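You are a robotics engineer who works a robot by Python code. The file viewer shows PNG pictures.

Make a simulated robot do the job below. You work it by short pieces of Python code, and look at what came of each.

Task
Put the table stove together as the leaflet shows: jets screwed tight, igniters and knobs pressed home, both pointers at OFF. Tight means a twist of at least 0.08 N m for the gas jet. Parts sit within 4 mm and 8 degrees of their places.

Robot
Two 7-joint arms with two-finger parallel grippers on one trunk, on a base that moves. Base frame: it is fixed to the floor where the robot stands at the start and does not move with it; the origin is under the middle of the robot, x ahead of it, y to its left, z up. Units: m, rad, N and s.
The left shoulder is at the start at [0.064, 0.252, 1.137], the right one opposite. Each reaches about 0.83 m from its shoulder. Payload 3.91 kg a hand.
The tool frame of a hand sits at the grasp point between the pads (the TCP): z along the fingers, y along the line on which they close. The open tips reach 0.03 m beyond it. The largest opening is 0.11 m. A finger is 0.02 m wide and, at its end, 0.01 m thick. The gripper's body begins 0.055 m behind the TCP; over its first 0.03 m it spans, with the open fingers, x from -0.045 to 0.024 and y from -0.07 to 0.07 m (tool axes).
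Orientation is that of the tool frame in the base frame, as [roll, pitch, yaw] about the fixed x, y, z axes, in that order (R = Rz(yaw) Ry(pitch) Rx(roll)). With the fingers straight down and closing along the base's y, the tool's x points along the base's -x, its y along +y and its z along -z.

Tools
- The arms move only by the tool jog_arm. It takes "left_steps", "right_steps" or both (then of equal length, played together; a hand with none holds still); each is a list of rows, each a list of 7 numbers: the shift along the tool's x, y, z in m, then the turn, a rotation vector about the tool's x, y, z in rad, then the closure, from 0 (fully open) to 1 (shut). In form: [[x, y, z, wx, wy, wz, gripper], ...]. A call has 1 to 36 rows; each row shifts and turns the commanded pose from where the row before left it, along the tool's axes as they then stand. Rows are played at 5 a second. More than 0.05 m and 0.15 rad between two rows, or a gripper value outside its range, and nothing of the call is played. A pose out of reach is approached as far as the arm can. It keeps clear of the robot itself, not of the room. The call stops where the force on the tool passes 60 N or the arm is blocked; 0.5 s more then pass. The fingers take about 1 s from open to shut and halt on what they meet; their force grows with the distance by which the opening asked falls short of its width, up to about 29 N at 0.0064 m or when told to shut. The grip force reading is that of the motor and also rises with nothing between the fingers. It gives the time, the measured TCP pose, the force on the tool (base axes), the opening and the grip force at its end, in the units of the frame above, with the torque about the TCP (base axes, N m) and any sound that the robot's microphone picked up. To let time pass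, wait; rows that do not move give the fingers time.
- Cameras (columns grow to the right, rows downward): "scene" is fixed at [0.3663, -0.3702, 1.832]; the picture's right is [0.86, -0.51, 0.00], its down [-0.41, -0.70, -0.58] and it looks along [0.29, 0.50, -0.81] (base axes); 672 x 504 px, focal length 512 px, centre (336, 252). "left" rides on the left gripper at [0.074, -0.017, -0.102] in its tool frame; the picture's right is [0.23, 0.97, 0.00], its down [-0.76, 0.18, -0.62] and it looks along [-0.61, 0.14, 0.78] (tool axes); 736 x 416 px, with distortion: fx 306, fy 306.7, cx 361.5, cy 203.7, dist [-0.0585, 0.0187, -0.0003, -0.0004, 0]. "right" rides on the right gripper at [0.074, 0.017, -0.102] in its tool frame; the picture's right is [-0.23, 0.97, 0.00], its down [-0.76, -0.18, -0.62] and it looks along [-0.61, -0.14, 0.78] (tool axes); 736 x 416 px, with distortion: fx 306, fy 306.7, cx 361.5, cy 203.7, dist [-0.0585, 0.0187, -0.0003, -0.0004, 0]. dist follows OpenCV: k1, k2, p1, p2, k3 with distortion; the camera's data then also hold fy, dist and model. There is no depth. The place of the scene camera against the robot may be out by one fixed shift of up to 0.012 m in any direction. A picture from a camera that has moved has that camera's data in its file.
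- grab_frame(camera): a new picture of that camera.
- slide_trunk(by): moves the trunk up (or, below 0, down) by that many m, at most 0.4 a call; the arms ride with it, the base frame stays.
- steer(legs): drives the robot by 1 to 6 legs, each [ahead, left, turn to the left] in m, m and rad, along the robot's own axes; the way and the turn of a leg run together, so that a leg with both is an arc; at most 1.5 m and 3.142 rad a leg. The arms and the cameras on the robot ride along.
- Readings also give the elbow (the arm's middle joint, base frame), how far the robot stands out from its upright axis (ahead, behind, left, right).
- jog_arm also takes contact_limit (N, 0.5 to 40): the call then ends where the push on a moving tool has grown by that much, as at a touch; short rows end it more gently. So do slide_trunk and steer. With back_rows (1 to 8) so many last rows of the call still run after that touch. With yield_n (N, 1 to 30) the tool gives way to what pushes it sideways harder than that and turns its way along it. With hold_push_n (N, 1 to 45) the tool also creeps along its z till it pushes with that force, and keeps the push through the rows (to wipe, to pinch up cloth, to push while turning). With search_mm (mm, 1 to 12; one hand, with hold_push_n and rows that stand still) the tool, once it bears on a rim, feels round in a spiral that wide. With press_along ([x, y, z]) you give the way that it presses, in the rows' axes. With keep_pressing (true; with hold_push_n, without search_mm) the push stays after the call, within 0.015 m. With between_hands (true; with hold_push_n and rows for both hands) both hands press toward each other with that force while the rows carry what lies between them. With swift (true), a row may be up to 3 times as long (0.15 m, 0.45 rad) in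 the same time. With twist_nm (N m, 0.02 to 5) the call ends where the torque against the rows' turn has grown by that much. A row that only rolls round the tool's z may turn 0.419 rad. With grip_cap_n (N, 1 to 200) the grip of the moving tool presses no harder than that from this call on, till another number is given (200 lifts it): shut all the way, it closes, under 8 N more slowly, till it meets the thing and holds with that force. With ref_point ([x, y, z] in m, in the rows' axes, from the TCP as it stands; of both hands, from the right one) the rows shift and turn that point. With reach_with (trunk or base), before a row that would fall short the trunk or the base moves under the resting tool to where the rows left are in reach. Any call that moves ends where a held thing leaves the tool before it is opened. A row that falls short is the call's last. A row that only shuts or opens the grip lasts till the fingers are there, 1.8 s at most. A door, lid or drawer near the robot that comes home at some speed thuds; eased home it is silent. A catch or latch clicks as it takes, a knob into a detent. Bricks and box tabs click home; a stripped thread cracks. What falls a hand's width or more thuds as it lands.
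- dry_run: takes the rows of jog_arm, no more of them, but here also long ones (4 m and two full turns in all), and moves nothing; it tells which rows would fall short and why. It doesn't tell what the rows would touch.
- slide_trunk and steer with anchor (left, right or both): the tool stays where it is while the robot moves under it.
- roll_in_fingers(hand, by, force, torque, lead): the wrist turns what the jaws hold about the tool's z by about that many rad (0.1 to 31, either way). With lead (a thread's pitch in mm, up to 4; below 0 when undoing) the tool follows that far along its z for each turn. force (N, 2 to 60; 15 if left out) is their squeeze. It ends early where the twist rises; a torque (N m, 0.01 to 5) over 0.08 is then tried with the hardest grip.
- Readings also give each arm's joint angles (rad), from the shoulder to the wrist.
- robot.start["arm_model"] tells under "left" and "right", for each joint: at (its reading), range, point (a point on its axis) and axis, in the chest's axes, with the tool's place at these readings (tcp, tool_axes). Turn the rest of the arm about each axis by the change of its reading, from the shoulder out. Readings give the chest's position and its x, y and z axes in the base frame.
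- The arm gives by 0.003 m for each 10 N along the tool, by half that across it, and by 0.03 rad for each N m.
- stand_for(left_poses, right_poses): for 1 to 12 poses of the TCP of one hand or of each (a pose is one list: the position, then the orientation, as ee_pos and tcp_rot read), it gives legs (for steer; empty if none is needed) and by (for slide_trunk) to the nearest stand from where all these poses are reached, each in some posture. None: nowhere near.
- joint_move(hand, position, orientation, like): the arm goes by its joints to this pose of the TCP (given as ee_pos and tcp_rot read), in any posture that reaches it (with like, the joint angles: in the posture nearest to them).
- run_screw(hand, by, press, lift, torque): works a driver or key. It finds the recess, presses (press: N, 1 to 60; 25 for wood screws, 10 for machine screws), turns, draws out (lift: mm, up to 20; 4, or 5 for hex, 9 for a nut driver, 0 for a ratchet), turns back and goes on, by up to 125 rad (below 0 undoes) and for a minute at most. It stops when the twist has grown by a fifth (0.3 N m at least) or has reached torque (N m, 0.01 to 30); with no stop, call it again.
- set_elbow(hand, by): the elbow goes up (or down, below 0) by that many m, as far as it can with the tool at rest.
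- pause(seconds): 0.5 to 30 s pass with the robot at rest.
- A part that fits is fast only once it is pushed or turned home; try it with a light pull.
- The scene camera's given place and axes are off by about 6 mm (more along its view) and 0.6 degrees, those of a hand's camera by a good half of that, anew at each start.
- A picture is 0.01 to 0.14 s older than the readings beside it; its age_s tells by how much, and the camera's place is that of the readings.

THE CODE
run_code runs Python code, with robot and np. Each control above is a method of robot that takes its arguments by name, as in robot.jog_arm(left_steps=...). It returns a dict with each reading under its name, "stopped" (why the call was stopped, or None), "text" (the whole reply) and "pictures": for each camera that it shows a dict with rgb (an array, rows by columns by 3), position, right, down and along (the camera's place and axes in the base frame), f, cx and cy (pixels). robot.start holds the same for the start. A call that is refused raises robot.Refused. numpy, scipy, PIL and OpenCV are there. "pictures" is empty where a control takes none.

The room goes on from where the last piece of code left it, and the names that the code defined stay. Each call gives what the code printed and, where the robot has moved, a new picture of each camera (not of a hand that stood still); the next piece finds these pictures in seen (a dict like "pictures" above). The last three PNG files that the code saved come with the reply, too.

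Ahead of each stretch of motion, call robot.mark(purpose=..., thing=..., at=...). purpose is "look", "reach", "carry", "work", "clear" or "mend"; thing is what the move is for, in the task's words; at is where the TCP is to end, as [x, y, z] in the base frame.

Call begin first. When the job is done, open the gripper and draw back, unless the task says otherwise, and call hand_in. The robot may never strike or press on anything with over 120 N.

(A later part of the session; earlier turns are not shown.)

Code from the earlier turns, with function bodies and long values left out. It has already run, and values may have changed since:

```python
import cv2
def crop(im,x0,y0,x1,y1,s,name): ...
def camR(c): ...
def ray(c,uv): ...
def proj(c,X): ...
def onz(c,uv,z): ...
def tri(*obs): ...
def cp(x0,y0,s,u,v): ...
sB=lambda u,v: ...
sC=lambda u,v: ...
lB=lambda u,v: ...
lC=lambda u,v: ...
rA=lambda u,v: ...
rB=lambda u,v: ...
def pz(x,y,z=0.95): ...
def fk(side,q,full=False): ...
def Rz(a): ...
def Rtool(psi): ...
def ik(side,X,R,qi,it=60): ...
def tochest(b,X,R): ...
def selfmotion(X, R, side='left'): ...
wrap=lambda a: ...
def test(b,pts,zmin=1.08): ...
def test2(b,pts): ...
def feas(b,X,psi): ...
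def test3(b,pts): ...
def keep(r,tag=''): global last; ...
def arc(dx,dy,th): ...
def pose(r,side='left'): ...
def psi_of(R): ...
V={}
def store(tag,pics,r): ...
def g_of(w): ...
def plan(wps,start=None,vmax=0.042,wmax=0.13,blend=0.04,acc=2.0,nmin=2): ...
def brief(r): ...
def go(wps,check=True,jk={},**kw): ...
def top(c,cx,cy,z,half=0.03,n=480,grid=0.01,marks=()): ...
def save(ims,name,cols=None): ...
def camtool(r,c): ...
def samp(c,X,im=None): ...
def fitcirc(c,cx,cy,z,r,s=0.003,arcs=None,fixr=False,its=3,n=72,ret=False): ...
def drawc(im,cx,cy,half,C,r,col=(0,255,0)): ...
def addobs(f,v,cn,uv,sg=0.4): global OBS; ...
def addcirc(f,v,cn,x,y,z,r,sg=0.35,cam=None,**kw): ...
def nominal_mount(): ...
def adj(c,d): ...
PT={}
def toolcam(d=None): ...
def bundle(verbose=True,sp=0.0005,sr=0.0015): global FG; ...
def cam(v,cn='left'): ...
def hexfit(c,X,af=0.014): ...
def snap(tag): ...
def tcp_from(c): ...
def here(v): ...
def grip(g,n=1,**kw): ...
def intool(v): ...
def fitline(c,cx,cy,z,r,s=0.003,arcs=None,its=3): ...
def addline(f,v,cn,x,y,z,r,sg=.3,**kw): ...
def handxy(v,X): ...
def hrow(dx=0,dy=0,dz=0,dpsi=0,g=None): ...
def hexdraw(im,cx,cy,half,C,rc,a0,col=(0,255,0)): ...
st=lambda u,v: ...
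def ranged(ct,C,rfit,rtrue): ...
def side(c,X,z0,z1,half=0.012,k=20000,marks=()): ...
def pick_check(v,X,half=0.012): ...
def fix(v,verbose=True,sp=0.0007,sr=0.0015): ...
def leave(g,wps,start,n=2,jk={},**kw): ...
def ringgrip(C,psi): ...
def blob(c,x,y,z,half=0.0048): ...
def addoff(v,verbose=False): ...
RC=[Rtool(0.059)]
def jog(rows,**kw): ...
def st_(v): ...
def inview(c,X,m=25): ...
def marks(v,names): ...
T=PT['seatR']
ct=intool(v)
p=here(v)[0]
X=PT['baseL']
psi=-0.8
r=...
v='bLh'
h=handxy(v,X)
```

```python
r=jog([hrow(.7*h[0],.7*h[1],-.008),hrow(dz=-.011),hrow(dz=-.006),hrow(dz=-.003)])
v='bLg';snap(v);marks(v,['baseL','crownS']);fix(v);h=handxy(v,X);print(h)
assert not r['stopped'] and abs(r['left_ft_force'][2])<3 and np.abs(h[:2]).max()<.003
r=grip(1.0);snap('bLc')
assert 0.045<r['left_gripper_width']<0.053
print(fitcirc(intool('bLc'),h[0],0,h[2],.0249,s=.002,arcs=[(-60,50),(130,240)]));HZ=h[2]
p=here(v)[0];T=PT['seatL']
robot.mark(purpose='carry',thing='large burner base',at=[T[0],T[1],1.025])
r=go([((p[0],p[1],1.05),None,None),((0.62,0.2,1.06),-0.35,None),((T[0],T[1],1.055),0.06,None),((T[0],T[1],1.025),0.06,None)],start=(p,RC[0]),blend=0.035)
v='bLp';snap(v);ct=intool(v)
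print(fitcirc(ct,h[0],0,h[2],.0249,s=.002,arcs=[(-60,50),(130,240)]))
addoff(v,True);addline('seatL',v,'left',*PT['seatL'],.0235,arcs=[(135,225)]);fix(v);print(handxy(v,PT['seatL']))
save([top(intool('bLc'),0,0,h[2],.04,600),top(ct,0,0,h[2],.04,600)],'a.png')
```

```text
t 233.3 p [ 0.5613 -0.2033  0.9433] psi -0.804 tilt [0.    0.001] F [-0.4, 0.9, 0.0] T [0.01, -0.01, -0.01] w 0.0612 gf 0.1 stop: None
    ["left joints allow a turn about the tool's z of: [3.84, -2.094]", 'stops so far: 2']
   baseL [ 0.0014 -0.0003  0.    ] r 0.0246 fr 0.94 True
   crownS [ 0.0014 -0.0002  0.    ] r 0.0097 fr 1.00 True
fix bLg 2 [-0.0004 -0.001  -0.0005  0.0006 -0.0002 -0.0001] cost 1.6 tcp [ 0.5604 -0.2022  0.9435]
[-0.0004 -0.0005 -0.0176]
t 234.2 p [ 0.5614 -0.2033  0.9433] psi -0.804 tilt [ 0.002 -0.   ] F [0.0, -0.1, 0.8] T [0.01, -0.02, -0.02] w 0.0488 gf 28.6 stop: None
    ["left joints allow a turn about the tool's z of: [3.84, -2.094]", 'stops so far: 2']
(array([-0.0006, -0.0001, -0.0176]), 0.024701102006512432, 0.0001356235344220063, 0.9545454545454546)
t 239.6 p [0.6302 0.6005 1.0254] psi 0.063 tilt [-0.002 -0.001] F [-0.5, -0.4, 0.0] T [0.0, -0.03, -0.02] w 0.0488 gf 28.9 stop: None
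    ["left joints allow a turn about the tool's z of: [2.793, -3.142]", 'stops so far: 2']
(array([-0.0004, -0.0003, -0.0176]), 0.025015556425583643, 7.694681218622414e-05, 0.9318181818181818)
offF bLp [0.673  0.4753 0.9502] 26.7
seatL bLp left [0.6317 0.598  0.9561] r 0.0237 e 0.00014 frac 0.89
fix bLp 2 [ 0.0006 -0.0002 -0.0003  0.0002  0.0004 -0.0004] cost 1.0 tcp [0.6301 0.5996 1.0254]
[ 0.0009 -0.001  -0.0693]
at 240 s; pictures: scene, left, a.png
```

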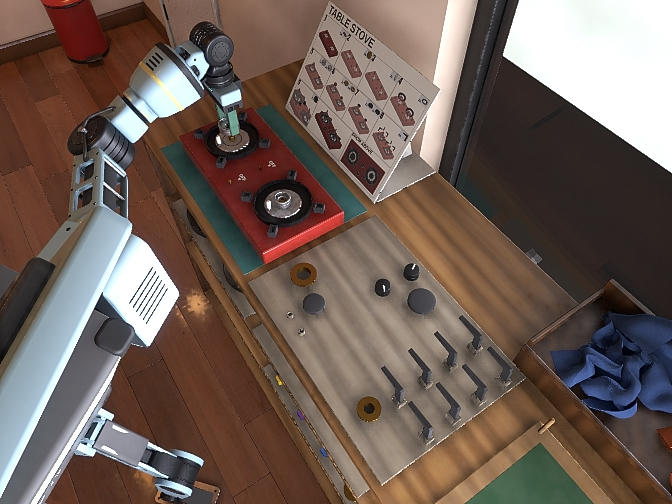

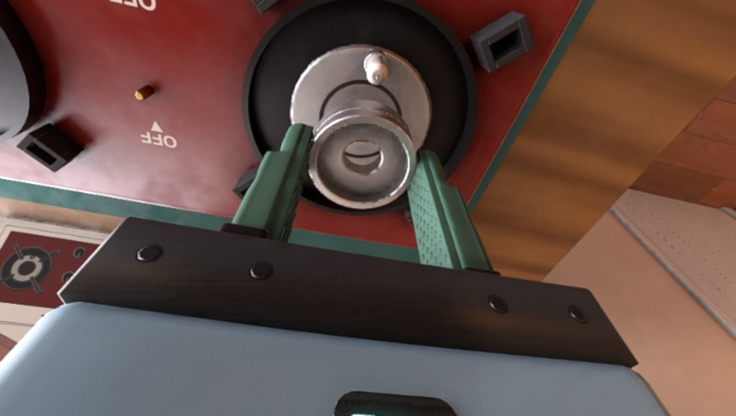

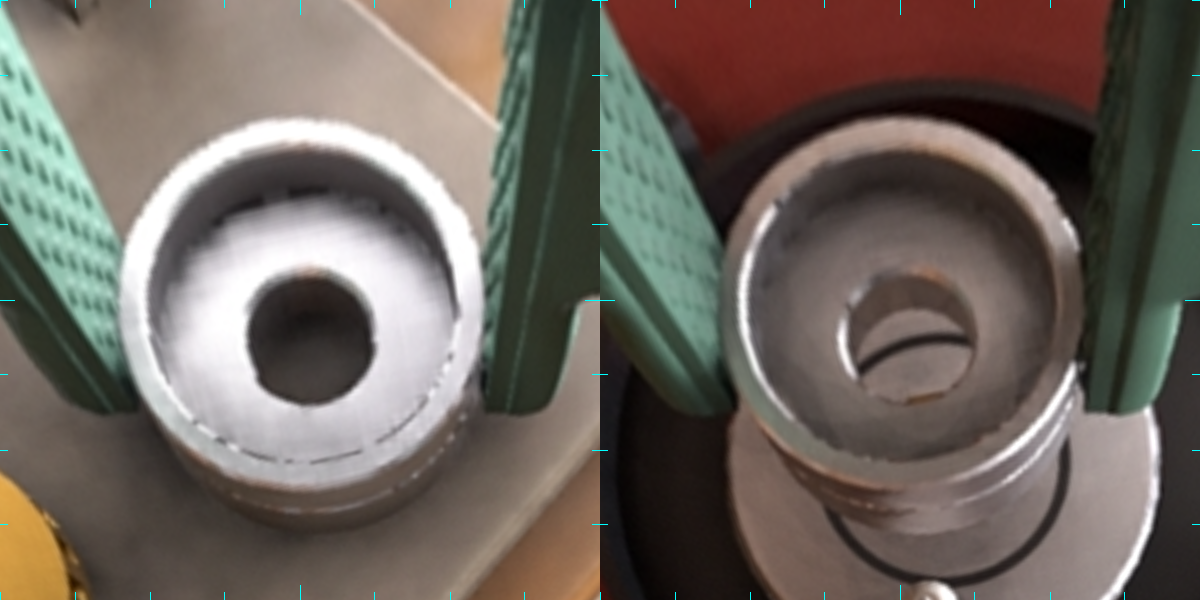

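```python
robot.mark(purpose='carry',thing='large burner base',at=[0.631,0.599,0.9915])
r=jog([hrow(.0012,-.0007,-.005),hrow(dz=-.005),hrow(dz=-.005),hrow(dz=-.004)]+[hrow(dz=-.003)]*4+[hrow(dz=-.002)]*4,contact_limit=4)
v='bLt';snap(v);addoff(v,True);fix(v);h=handxy(v,PT['seatL']);print(h)
crop(V[v]['left']['rgb'],250,50,480,230,5,'a.png')
```

```text
t 242.4 p [0.6309 0.598  0.9915] psi 0.060 tilt [0.    0.001] F [0.3, 0.5, -0.4] T [0.01, -0.01, -0.04] w 0.0488 gf 29.3 stop: stopped in row 11 (left hand): the force on the tool changed by as much as was asked; the commanded pose now lies on the row's line, as far along as the tool got
    ["left joints allow a turn about the tool's z of: [2.793, -3.142]", 'stops so far: 2', "stopped in row 11 (left hand): the force on the tool changed by as much as was asked; the commanded pose now lies on the row's line, as far along as the tool got"]
offF bLt [0.6725 0.4755 0.9502] 26.3
fix bLt 1 [ 0.0001  0.0002  0.0001 -0.0001  0.0002 -0.0001] cost 0.1 tcp [0.6312 0.5978 0.9926]
[-0.0003  0.0009 -0.0364]
at 242 s; pictures: scene, left, a.png
```

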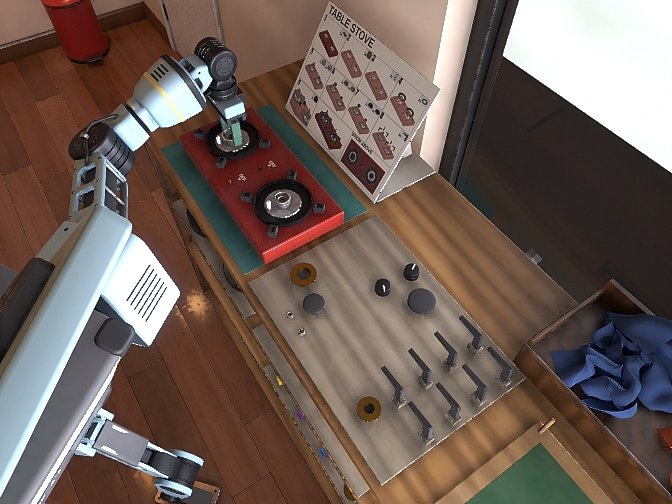

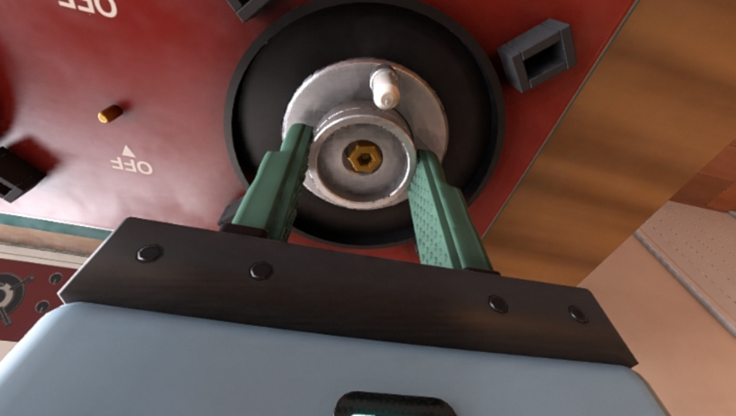

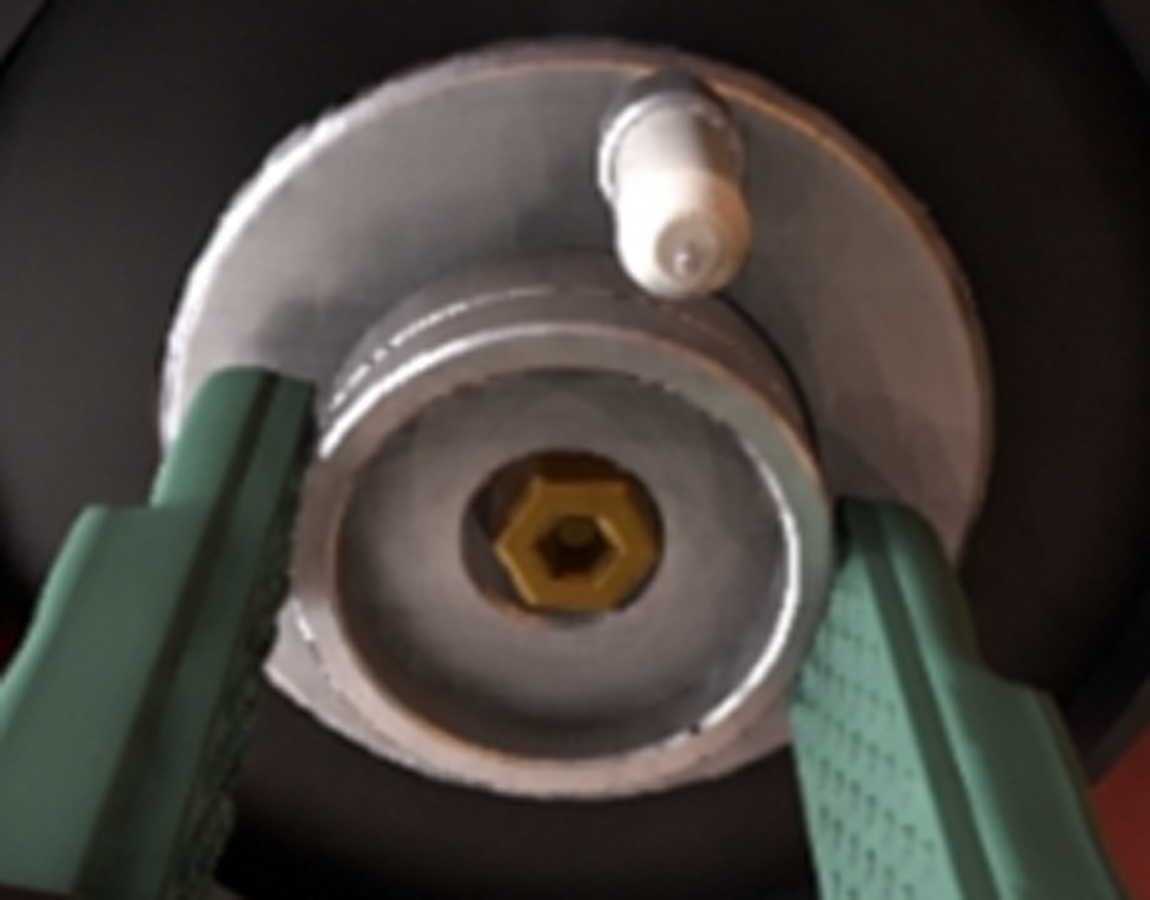

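```python
robot.mark(purpose='clear',thing='large burner base',at=[0.631,0.599,1.04])
r=jog([hrow(0,.0008),hrow(),hrow(g=g_of(.061))]);v='bLo';snap(v);addoff(v);fix(v);p=here(v)[0]
print('base on stove',fitcirc(cam(v),*PT['seatL'][:2],.9738,.0249,s=.002,arcs=[(120,240),(-60,60)]),fitcirc(cam(v),*PT['seatL'][:2],.9738,.021,s=.0015))
X=PT['crownS'];psi=-0.5
robot.mark(purpose='reach',thing='small crown',at=[X[0],X[1],0.972])
r=go([((p[0],p[1],1.05),None,None),((0.6,0.2,1.05),-0.25,g_of(.056)),((X[0],X[1]+.005,1.03),psi,None),((X[0],X[1],0.972),psi,None)],start=(p,RC[0]))
v='cSh';snap(v);marks(v,['crownS']);fix(v);h=handxy(v,X);print(h,r['left_joint angles'])
save([drawc(top(intool(v),0,0,h[2],.04,600),0,0,.04,h,.022),top(cam('bLo'),*PT['seatL'][:2],.9738,.04,600)],'a.png')
```

```text
t 243.2 p [0.6324 0.5995 0.9903] psi 0.060 tilt [-0.002  0.001] F [-1.0, 0.1, 0.0] T [-0.04, 0.01, 0.01] w 0.0607 gf 0.0 stop: None
    ["left joints allow a turn about the tool's z of: [2.793, -3.142]", 'stops so far: 2']
fix bLo 1 [-0.0003 -0.0001 -0.0003  0.0001 -0.0004  0.    ] cost 0.3 tcp [0.6316 0.5993 0.9914]
base on stove (array([0.6318, 0.5993, 0.9738]), 0.02514510732821843, 0.00025876107975700453, 0.75) (array([0.6312, 0.5981, 0.9738]), 0.02100135430932576, 0.00011609280347626635, 0.9722222222222222)
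t 248.1 p [ 0.5718 -0.1359  0.9715] psi -0.494 tilt [-0.001  0.002] F [-0.2, -0.4, 0.7] T [0.02, 0.01, -0.01] w 0.0558 gf 0.1 stop: None
    ["left joints allow a turn about the tool's z of: [4.189, -1.745]", 'stops so far: 2']
   crownS [0.0004 0.0014 0.    ] r 0.0097 fr 1.00 True
fix cSh 1 [-0.0012 -0.     -0.      0.     -0.0007 -0.0002] cost 1.5 tcp [ 0.5726 -0.1352  0.9719]
[-0.001  -0.001  -0.0488] [-0.885, 2.306, 1.354, 1.744, 1.707, -1.491, 1.234]
at 248 s; pictures: scene, left, a.png
```

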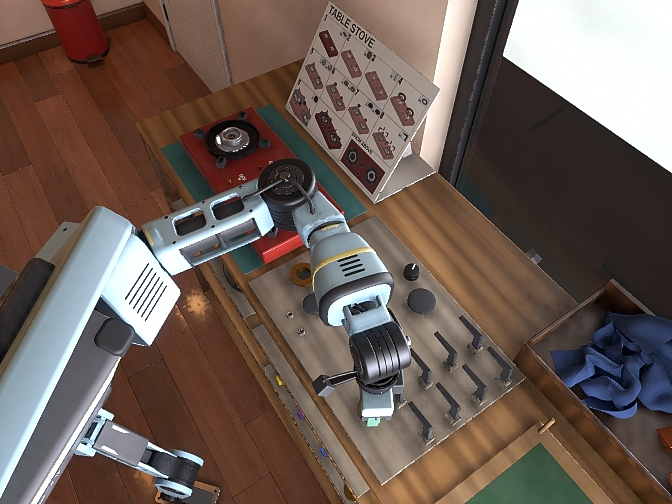

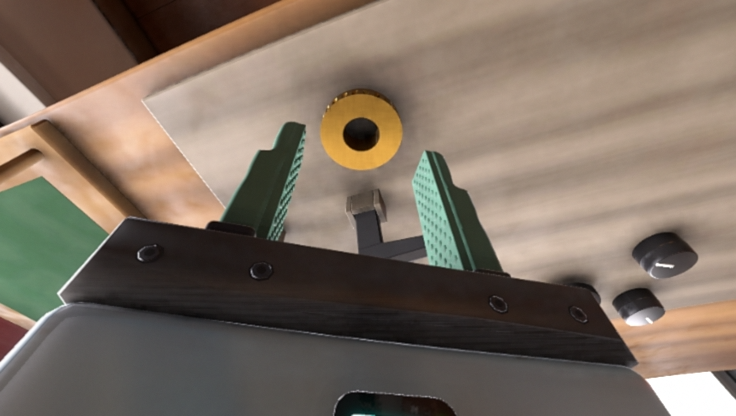

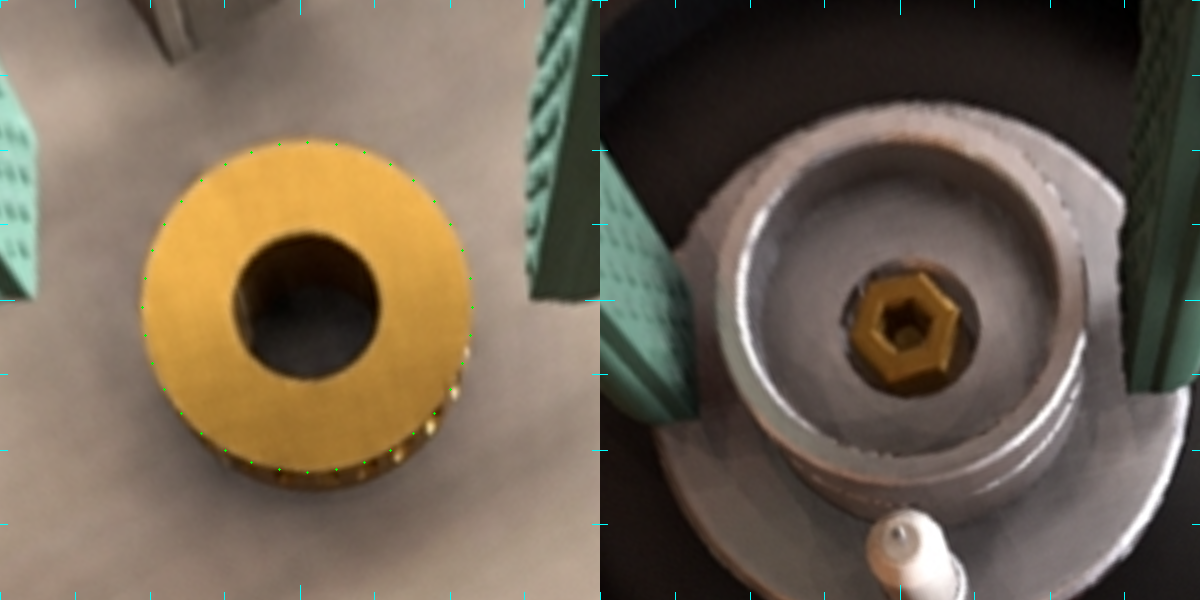

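```python
r=jog([hrow(.7*h[0],.7*h[1],-.008),hrow(dz=-.011),hrow(dz=-.006),hrow(dz=-.003)])
v='cSg';snap(v);marks(v,['crownS']);fix(v);h=handxy(v,X);print(h)
assert not r['stopped'] and abs(r['left_ft_force'][2])<3 and np.abs(h[:2]).max()<.003
r=grip(1.0);snap('cSc')
assert 0.039<r['left_gripper_width']<0.047
print(fitcirc(intool('cSc'),h[0],0,h[2],.0096,s=.002),fitcirc(intool('cSc'),h[0],0,h[2],.022,s=.002,arcs=[(-60,60)]));HZ=h[2]
p=here(v)[0];T=np.array([.6458,.3489,.9738])
robot.mark(purpose='carry',thing='small crown',at=[T[0],T[1],1.032])
r=go([((p[0],p[1],1.055),None,None),((T[0],T[1],1.06),0.06,None),((T[0],T[1],1.032),0.06,None)],start=(p,RC[0]),blend=0.03)
v='cSp';snap(v);ct=intool(v)
HP=fitcirc(ct,h[0],0,h[2],.0096,s=.002);print(HP)
addoff(v,True);marks(v,['crownL']);fix(v);hb=handxy(v,T);print(hb)
save([top(ct,0,0,h[2],.04,600),drawc(top(ct,0,0,hb[2],.04,600),0,0,.04,hb,.019)],'a.png')
```

```text
t 249.2 p [ 0.5713 -0.1356  0.9455] psi -0.494 tilt [-0.001  0.002] F [-0.1, 0.3, 0.2] T [-0.01, 0.01, 0.01] w 0.0558 gf 0.0 stop: None
    ["left joints allow a turn about the tool's z of: [4.189, -1.745]", 'stops so far: 2']
   crownS [0.0001 0.0006 0.    ] r 0.0097 fr 1.00 True
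fix cSg 1 [-0.0005  0.      0.     -0.     -0.0003 -0.    ] cost 0.3 tcp [ 0.5709 -0.1369  0.9457]
[-0.0002  0.0012 -0.0226]
t 250.2 p [ 0.5711 -0.1356  0.9453] psi -0.496 tilt [-0.002 -0.   ] F [-0.3, 0.0, -0.3] T [0.02, -0.03, 0.0] w 0.0428 gf 29.2 stop: None
    ["left joints allow a turn about the tool's z of: [4.189, -1.745]", 'stops so far: 2']
(array([-0.0001,  0.0001, -0.0226]), 0.009720461531799887, 4.011010244066478e-05, 1.0) (array([ 0.0002,  0.    , -0.0226]), 0.022036184110902506, 3.2647834463507205e-05, 1.0)
t 254.1 p [0.6474 0.3498 1.0289] psi 0.058 tilt [-0.007 -0.   ] F [-0.5, -1.0, -1.3] T [0.02, 0.01, 0.02] w 0.0428 gf 28.9 stop: None
    ["left joints allow a turn about the tool's z of: [3.665, -2.269]", 'stops so far: 2']
(array([-0.    ,  0.0001, -0.0226]), 0.009879776764525594, 4.09837644196288e-05, 0.9722222222222222)
offF cSp [0.6722 0.4759 0.9502] 27.1
offN cSp [0.5924 0.4711 0.9502] 28.6
fix cSp 2 [-0.0002  0.0003  0.0001 -0.0002 -0.0003  0.0002] cost 0.2 tcp [0.6468 0.3501 1.0293]
[-0.0011 -0.0008 -0.0555]
at 254 s; pictures: scene, left, a.png
```

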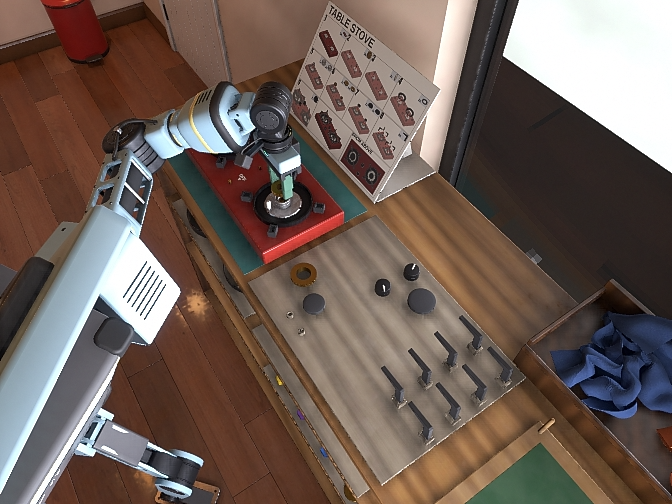

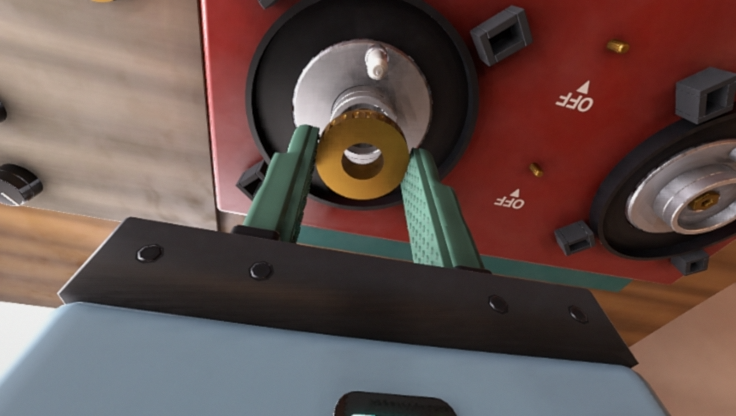

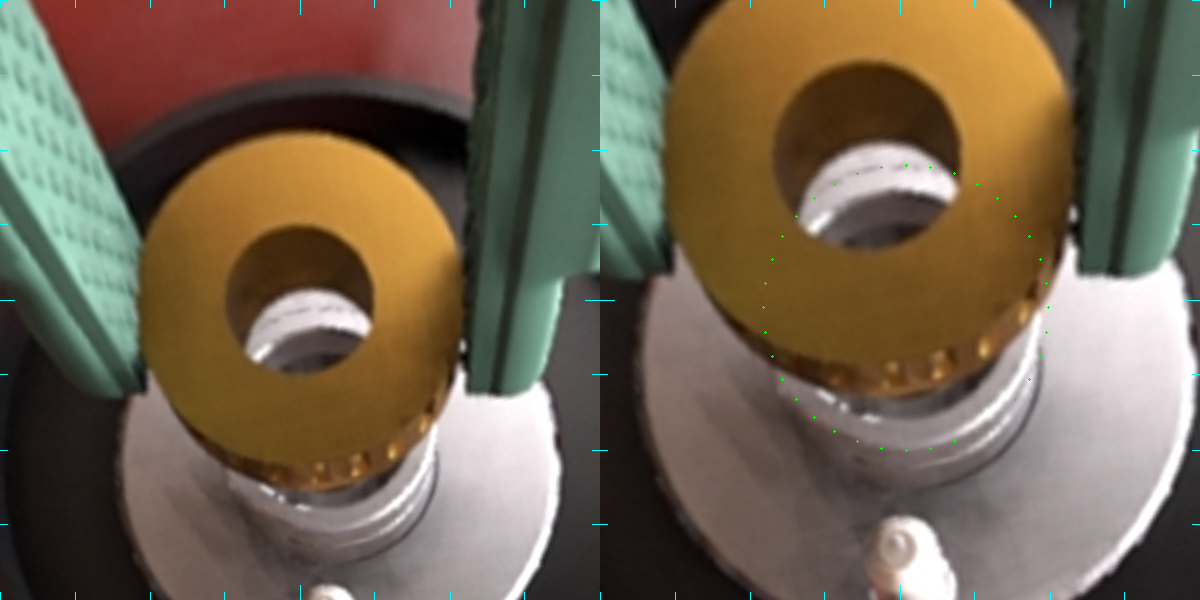

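```python
robot.mark(purpose='carry',thing='small crown',at=[0.646,0.349,1.004])
r=jog([hrow(-.0009,-.0007,-.005),hrow(dz=-.005),hrow(dz=-.005)]+[hrow(dz=-.003)]*2+[hrow(dz=-.002)]*5,contact_limit=4)
v='cSt';snap(v);addoff(v,True);fix(v);hb=handxy(v,T);print(hb)
print(fitcirc(cam(v),*T[:2],here(v)[0][2]+HZ,.0097,s=.002))
crop(V[v]['left']['rgb'],250,50,480,230,5,'a.png')
```

```text
t 256.5 p [0.6465 0.3477 1.0047] psi 0.058 tilt [-0.007 -0.   ] F [-0.1, 0.4, -0.7] T [0.02, -0.03, 0.01] w 0.0428 gf 29.1 stop: stopped in row 9 (left hand): the force on the tool changed by as much as was asked; the commanded pose now lies on the row's line, as far along as the tool got
    ["left joints allow a turn about the tool's z of: [3.665, -2.269]", 'stops so far: 2', "stopped in row 9 (left hand): the force on the tool changed by as much as was asked; the commanded pose now lies on the row's line, as far along as the tool got"]
offF cSt [0.6728 0.4758 0.9502] 27.2
offN cSt [0.5933 0.4712 0.9502] 28.6
fix cSt 2 [-0.0001 -0.0002 -0.0003  0.0001  0.     -0.0001] cost 0.3 tcp [0.6466 0.3489 1.0049]
[-0.0007  0.0002 -0.0311]
(array([0.6466, 0.3489, 0.9824]), 0.009794026166069584, 4.117742327073692e-05, 0.9861111111111112)
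at 256 s; pictures: scene, left, a.png
```

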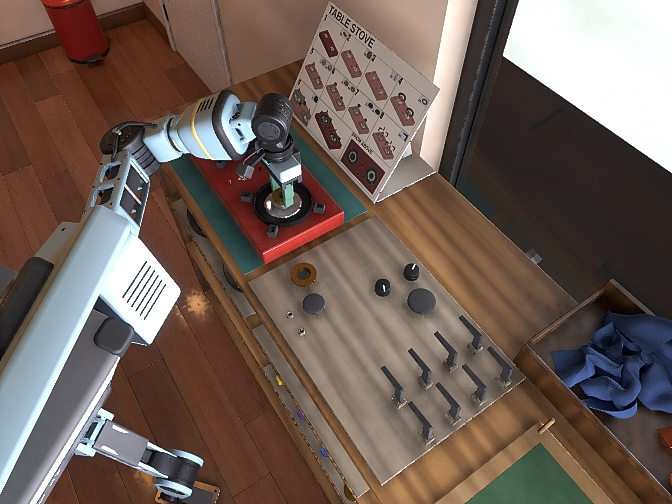

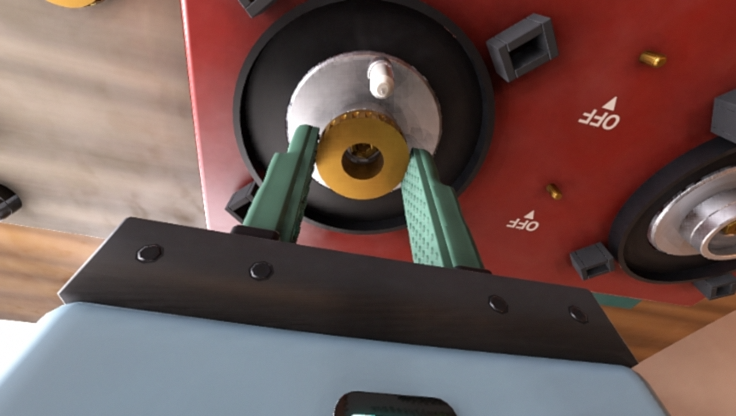

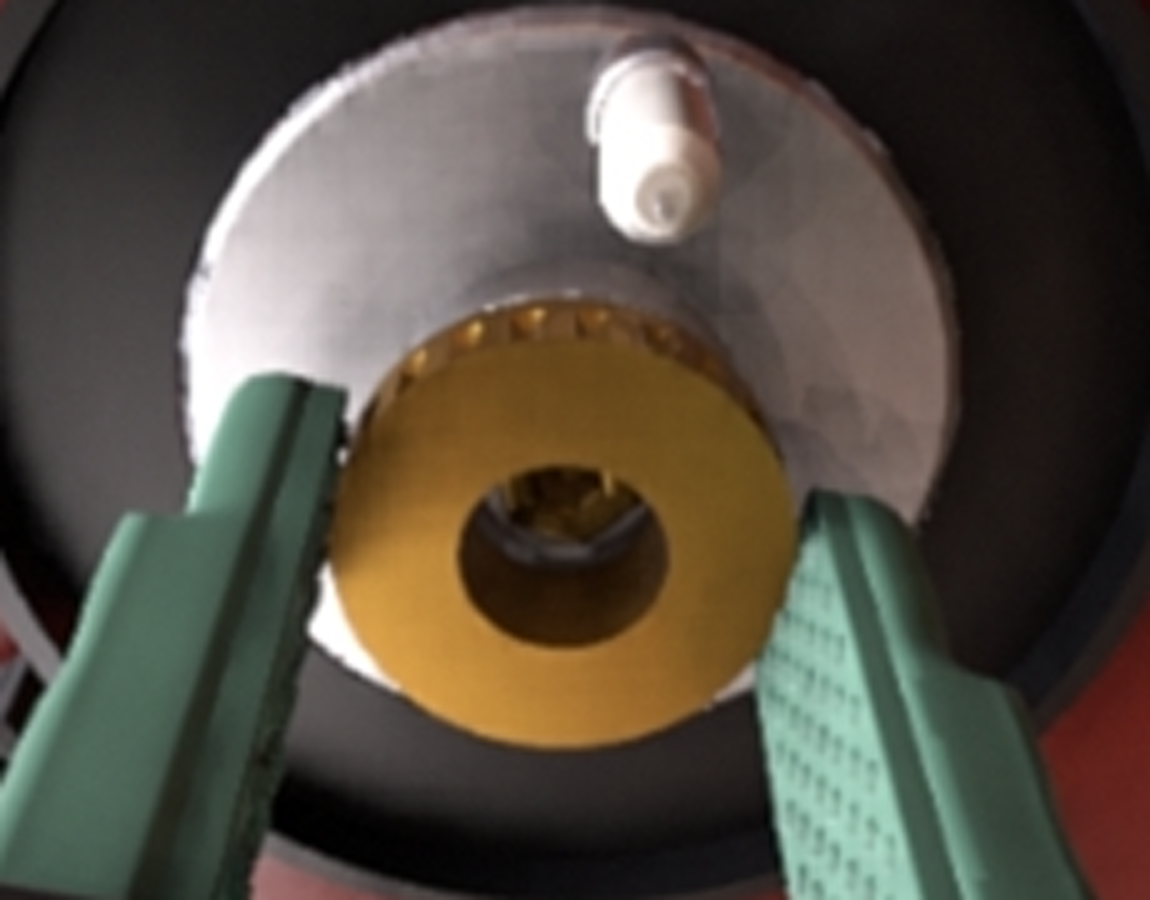

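```python
robot.mark(purpose='clear',thing='small crown',at=[0.646,0.349,1.05])
r=grip(g_of(.067));v='cSo';snap(v);addoff(v);fix(v);p=here(v)[0]
CS=fitcirc(cam(v),*T[:2],.9822,.0097,s=.002);print('crown on stove',CS)
X=PT['crownL'];psi=0.15
robot.mark(purpose='reach',thing='large crown',at=[X[0],X[1],0.972])
r=go([((p[0],p[1],1.05),None,None),((X[0],X[1]+.005,1.04),psi,None),((X[0],X[1],0.972),psi,None)],start=(p,RC[0]))
v='cLh';snap(v);marks(v,['crownL']);fix(v);h=handxy(v,X);print(h,r['left_joint angles'])
save([drawc(top(intool(v),0,0,h[2],.04,600),0,0,.04,h,.028),top(cam('cSo'),*PT['seatR'][:2],.9822,.04,600)],'a.png')
```

```text
t 257.0 p [0.6459 0.3497 1.0064] psi 0.058 tilt [-0.005 -0.   ] F [-0.3, 0.5, -0.7] T [-0.03, -0.01, 0.06] w 0.0672 gf 0.0 stop: None
    ["left joints allow a turn about the tool's z of: [3.665, -2.269]", 'stops so far: 2']
fix cSo 2 [ 0.0013  0.0002 -0.0006 -0.      0.0011  0.0003] cost 2.3 tcp [0.6454 0.349  1.0055]
crown on stove (array([0.6467, 0.3485, 0.9822]), 0.009834689489989543, 4.0177312576133994e-05, 0.9861111111111112)
t 259.2 p [0.6061 0.1786 0.9706] psi 0.145 tilt [-0.001  0.002] F [-0.3, -0.2, -0.3] T [0.02, -0.01, -0.02] w 0.0672 gf 0.0 stop: None
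    ["left joints allow a turn about the tool's z of: [4.363, -1.571]", 'stops so far: 2']
   crownL [0.0001 0.0003 0.    ] r 0.0157 fr 0.99 True
fix cLh 1 [-0.0002 -0.0001 -0.      0.0001 -0.0001 -0.    ] cost 0.1 tcp [0.6059 0.1774 0.971 ]
[-0.0008  0.0003 -0.0481] [-0.881, 1.335, 1.48, 2.196, 1.6, -1.7, 1.382]
at 259 s; pictures: scene, left, a.png
```

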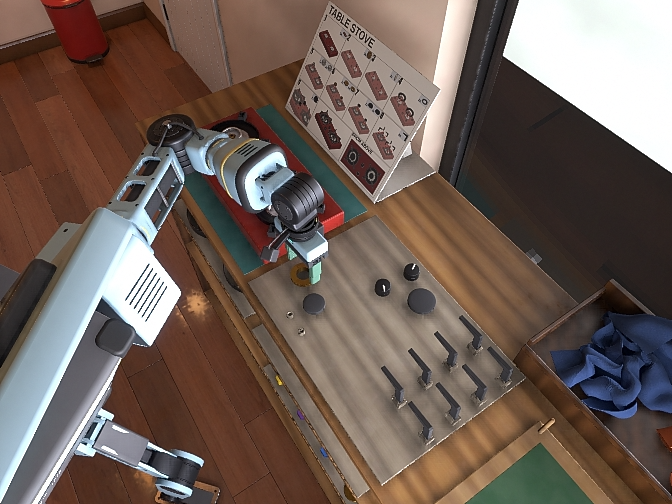

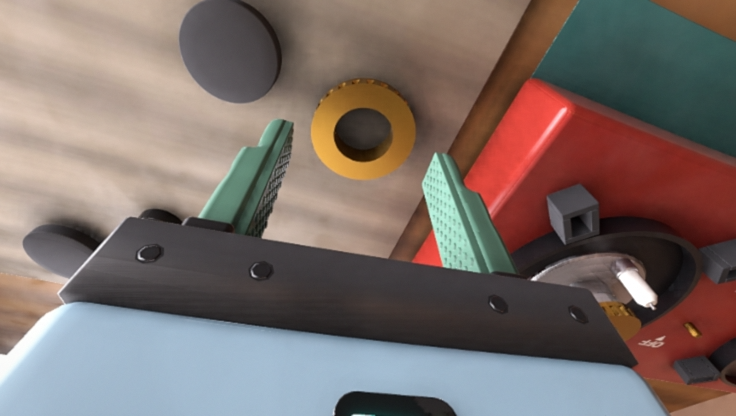

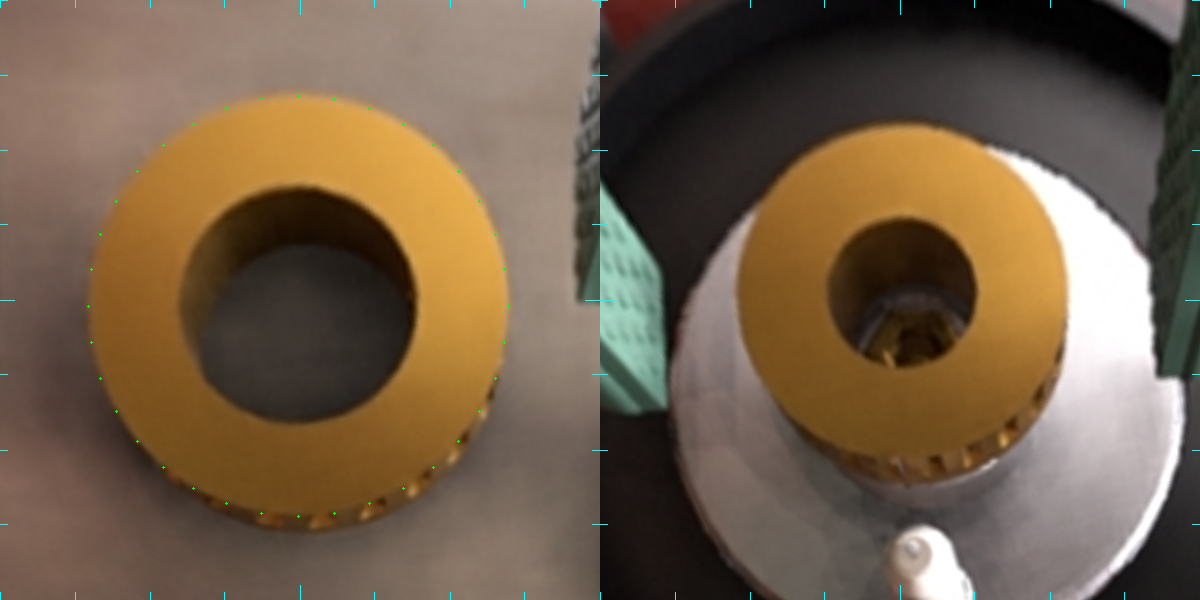

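```python
r=jog([hrow(.7*h[0],.7*h[1],-.008),hrow(dz=-.010),hrow(dz=-.006),hrow(dz=-.0025)])
v='cLg';snap(v);marks(v,['crownL']);fix(v);h=handxy(v,X);print(h)
assert not r['stopped'] and abs(r['left_ft_force'][2])<3 and np.abs(h[:2]).max()<.003
r=grip(1.0);snap('cLc')
assert 0.051<r['left_gripper_width']<0.059
print(fitcirc(intool('cLc'),h[0],0,h[2],.0157,s=.002),fitcirc(intool('cLc'),h[0],0,h[2],.028,s=.002,arcs=[(-60,60)]));HZ=h[2]
p=here(v)[0];T=np.array([.6313,.5984,.9738])
robot.mark(purpose='carry',thing='large crown',at=[T[0],T[1],1.032])
r=go([((p[0],p[1],1.06),None,None),((T[0],T[1],1.06),0.06,None),((T[0],T[1],1.032),0.06,None)],start=(p,RC[0]),blend=0.03)
v='cLp';snap(v);ct=intool(v)
HP=fitcirc(ct,h[0],0,h[2],.0157,s=.002);print(HP)
addoff(v,True);fix(v);hb=handxy(v,T);print(hb)
print(fitcirc(ct,*hb,.021,s=.0015,arcs=[(150,210),(-20,20)],fixr=True))
save([top(ct,0,0,h[2],.045,600),drawc(drawc(top(ct,0,0,hb[2],.045,600),0,0,.045,hb,.025),0,0,.045,hb,.021)],'a.png')
```

```text
t 260.4 p [0.6043 0.1778 0.9454] psi 0.145 tilt [0.001 0.002] F [0.3, -0.5, 1.2] T [0.01, 0.01, -0.02] w 0.0672 gf 0.0 stop: None
    ["left joints allow a turn about the tool's z of: [4.363, -1.571]", 'stops so far: 2']
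   crownL [-0.0009 -0.0003  0.    ] r 0.0158 fr 1.00 True
fix cLg 1 [-0.      0.0007  0.0001 -0.0004 -0.     -0.    ] cost 0.5 tcp [0.6041 0.1767 0.9456]
[ 0.001   0.0006 -0.0227]
t 261.4 p [0.6043 0.1779 0.9453] psi 0.145 tilt [0.001 0.002] F [0.3, 0.0, -0.1] T [0.0, -0.02, -0.04] w 0.0551 gf 29.3 stop: None
    ["left joints allow a turn about the tool's z of: [4.363, -1.571]", 'stops so far: 2']
(array([ 0.001 ,  0.0001, -0.0227]), 0.015813802345274863, 4.045289095121023e-05, 1.0) (array([ 0.0014, -0.0002, -0.0227]), 0.0279121917543332, 5.671370221239057e-05, 1.0)
t 265.1 p [0.6308 0.5992 1.0317] psi 0.058 tilt [ 0.001 -0.002] F [-0.2, -0.6, -1.2] T [0.0, 0.02, -0.02] w 0.0551 gf 28.9 stop: None
    ["left joints allow a turn about the tool's z of: [2.793, -3.142]", 'stops so far: 2']
(array([ 0.001 ,  0.    , -0.0227]), 0.01600531265422994, 7.842921692650419e-05, 0.9027777777777778)
offF cLp [0.6713 0.4752 0.9502] 26.8
fix cLp 1 [ 0.0002  0.0009  0.0004 -0.0008  0.0004 -0.0004] cost 1.3 tcp [0.6316 0.5993 1.0311]
[-0.0005 -0.0008 -0.0573]
(array([-0.0006, -0.002 , -0.0573]), 0.021, 0.00018535514648197748, 0.95)
at 265 s; pictures: scene, left, a.png
```

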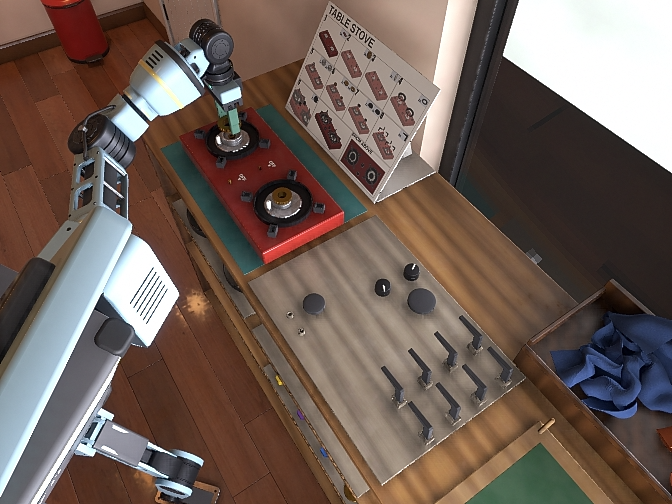

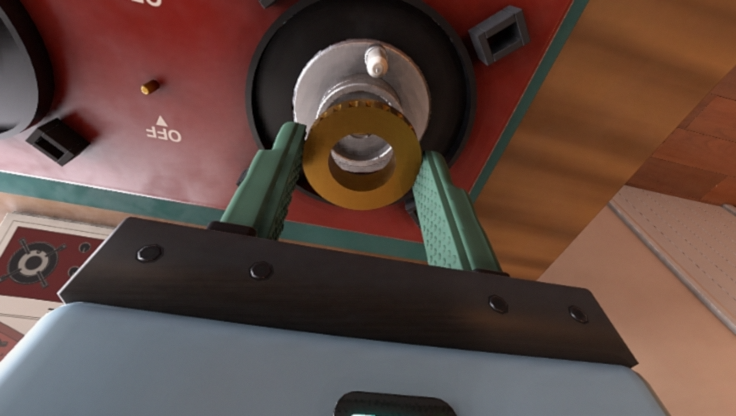

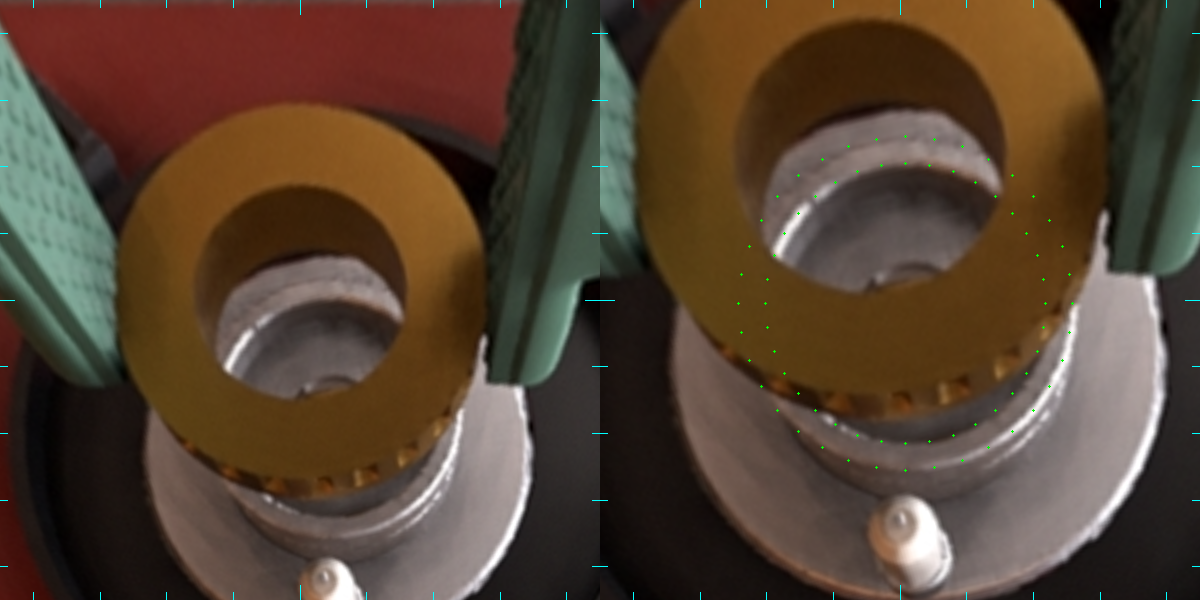

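```python
robot.mark(purpose='carry',thing='large crown',at=[0.630,0.598,1.005])
r=jog([hrow(-.0013,-.0011,-.005),hrow(dz=-.005),hrow(dz=-.005)]+[hrow(dz=-.003)]*3+[hrow(dz=-.002)]*4,contact_limit=4)
v='cLt';snap(v);addoff(v,True);fix(v);hb=handxy(v,T);print(hb)
print(fitcirc(cam(v),*T[:2],here(v)[0][2]+HZ,.0157,s=.002))
crop(V[v]['left']['rgb'],250,40,480,230,5,'a.png')
```

```text
t 267.6 p [0.6315 0.5984 1.0045] psi 0.058 tilt [ 0.001 -0.002] F [0.6, -0.1, -0.4] T [0.08, 0.01, -0.02] w 0.0551 gf 29.2 stop: stopped in row 10 (left hand): the force on the tool changed by as much as was asked; the commanded pose now lies on the row's line, as far along as the tool got
    ["left joints allow a turn about the tool's z of: [2.793, -3.142]", 'stops so far: 2', "stopped in row 10 (left hand): the force on the tool changed by as much as was asked; the commanded pose now lies on the row's line, as far along as the tool got"]
offF cLt [0.6726 0.4763 0.9502] 26.7
fix cLt 1 [-0.0003 -0.     -0.0003  0.0001 -0.0004 -0.    ] cost 0.2 tcp [0.6307 0.5986 1.0061]
[ 0.0005 -0.0002 -0.0323]
(array([0.6319, 0.5987, 0.9834]), 0.01591729575307665, 4.3161577778059665e-05, 0.9583333333333334)
at 268 s; pictures: scene, left, a.png
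```

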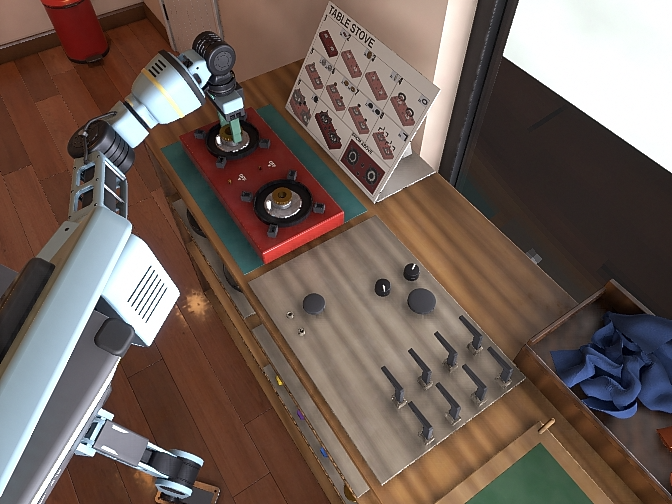

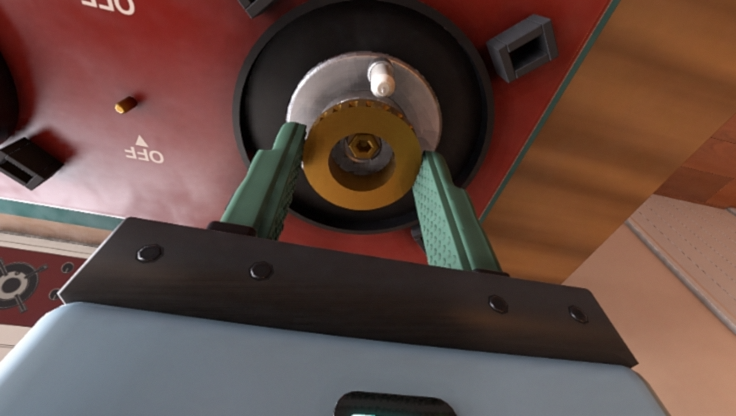

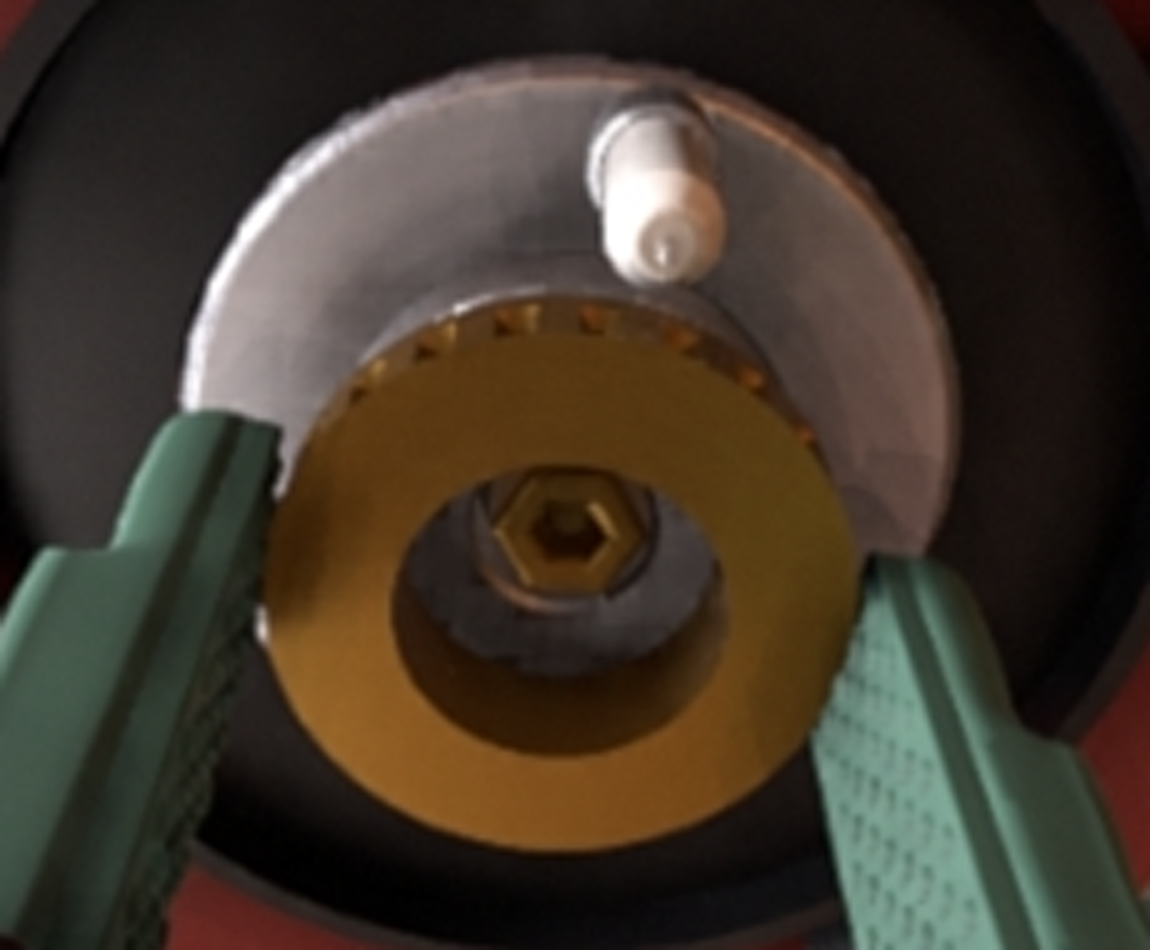

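```python
for v in ['cLh','i1g','j1g']:
    c=cam(v);o=c['position'];a=np.degrees(np.arctan2(PT['capS'][1]-o[1],PT['capS'][0]-o[0]))
    if v!='i1g': addcirc('capS',v,'left',*PT['capS'],.023,s=.0015,cam=c,arcs=[(a-90,a+90)])
for v in ['j2h','j2g','rBh','cSh','cLh']:
    c=cam(v);o=c['position'];a=np.degrees(np.arctan2(PT['capL'][1]-o[1],PT['capL'][0]-o[0]))
    print(v,fitcirc(c,*PT['capL'][:2],.9215,.029,s=.003,arcs=[(a-90,a+90)]))
def wall(c,X,r,z0,z1,k=20000):
    """unrolled near wall of a cylinder"""
    a=np.arctan2(c['position'][1]-X[1],c['position'][0]-X[0]);th=a+np.linspace(-1.2,1.2,480);z=np.arange(z1,z0,-1/k)
    Xg=np.stack([X[0]+r*np.cos(th)[None]+0*z[:,None],X[1]+r*np.sin(th)[None]+0*z[:,None],z[:,None]+0*th[None]],-1)
    uv=proj(c,Xg).astype(np.float32);im=cv2.remap(c['rgb'],uv[...,0],uv[...,1],cv2.INTER_CUBIC)
    for zz in np.arange(np.ceil(z0/.005)*.005,z1,.005):
        y=int((z1-zz)*k);cv2.line(im,(0,y),(10,y),(0,255,255),1);cv2.putText(im,'%.3f'%zz,(12,y+4),0,.4,(0,255,255),1)
    return im
save([wall(cam('j1g'),PT['capS'],.023,.9,.93),wall(cam('j1g'),PT['crownL'],.028,.9,.93),wall(cam('j1h'),PT['capS'],.023,.9,.93)],'a.png')
save([top(cam(v),.784,0,.9215,.045,450) for v in ['st1','j2h','j2g']],'b.png')
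```

```text
capS cLh left [0.5901 0.1047 0.9214] r 0.0226 e 0.00004 frac 1.00
capS j1g left [0.5901 0.1045 0.9214] r 0.0226 e 0.00008 frac 1.00
j2h (array([ 0.7854, -0.0008,  0.9215]), 0.028785629374830646, 3.6428628066319246e-05, 0.9166666666666666)
j2g (array([ 0.7842, -0.    ,  0.9215]), 0.028821086649238655, 4.060986243516716e-05, 0.8888888888888888)
rBh (array([ 0.7851, -0.0012,  0.9215]), 0.02854501729445508, 0.0003112570272119086, 0.6388888888888888)
cSh (array([ 0.7847, -0.0003,  0.9215]), 0.027782920193327395, 0.0004603516999920204, 0.5277777777777778)
cLh (array([ 0.7843, -0.0005,  0.9215]), 0.028537700303277715, 9.494266176847226e-05, 0.7777777777777778)
at 268 s; pictures: a.png, b.png
```

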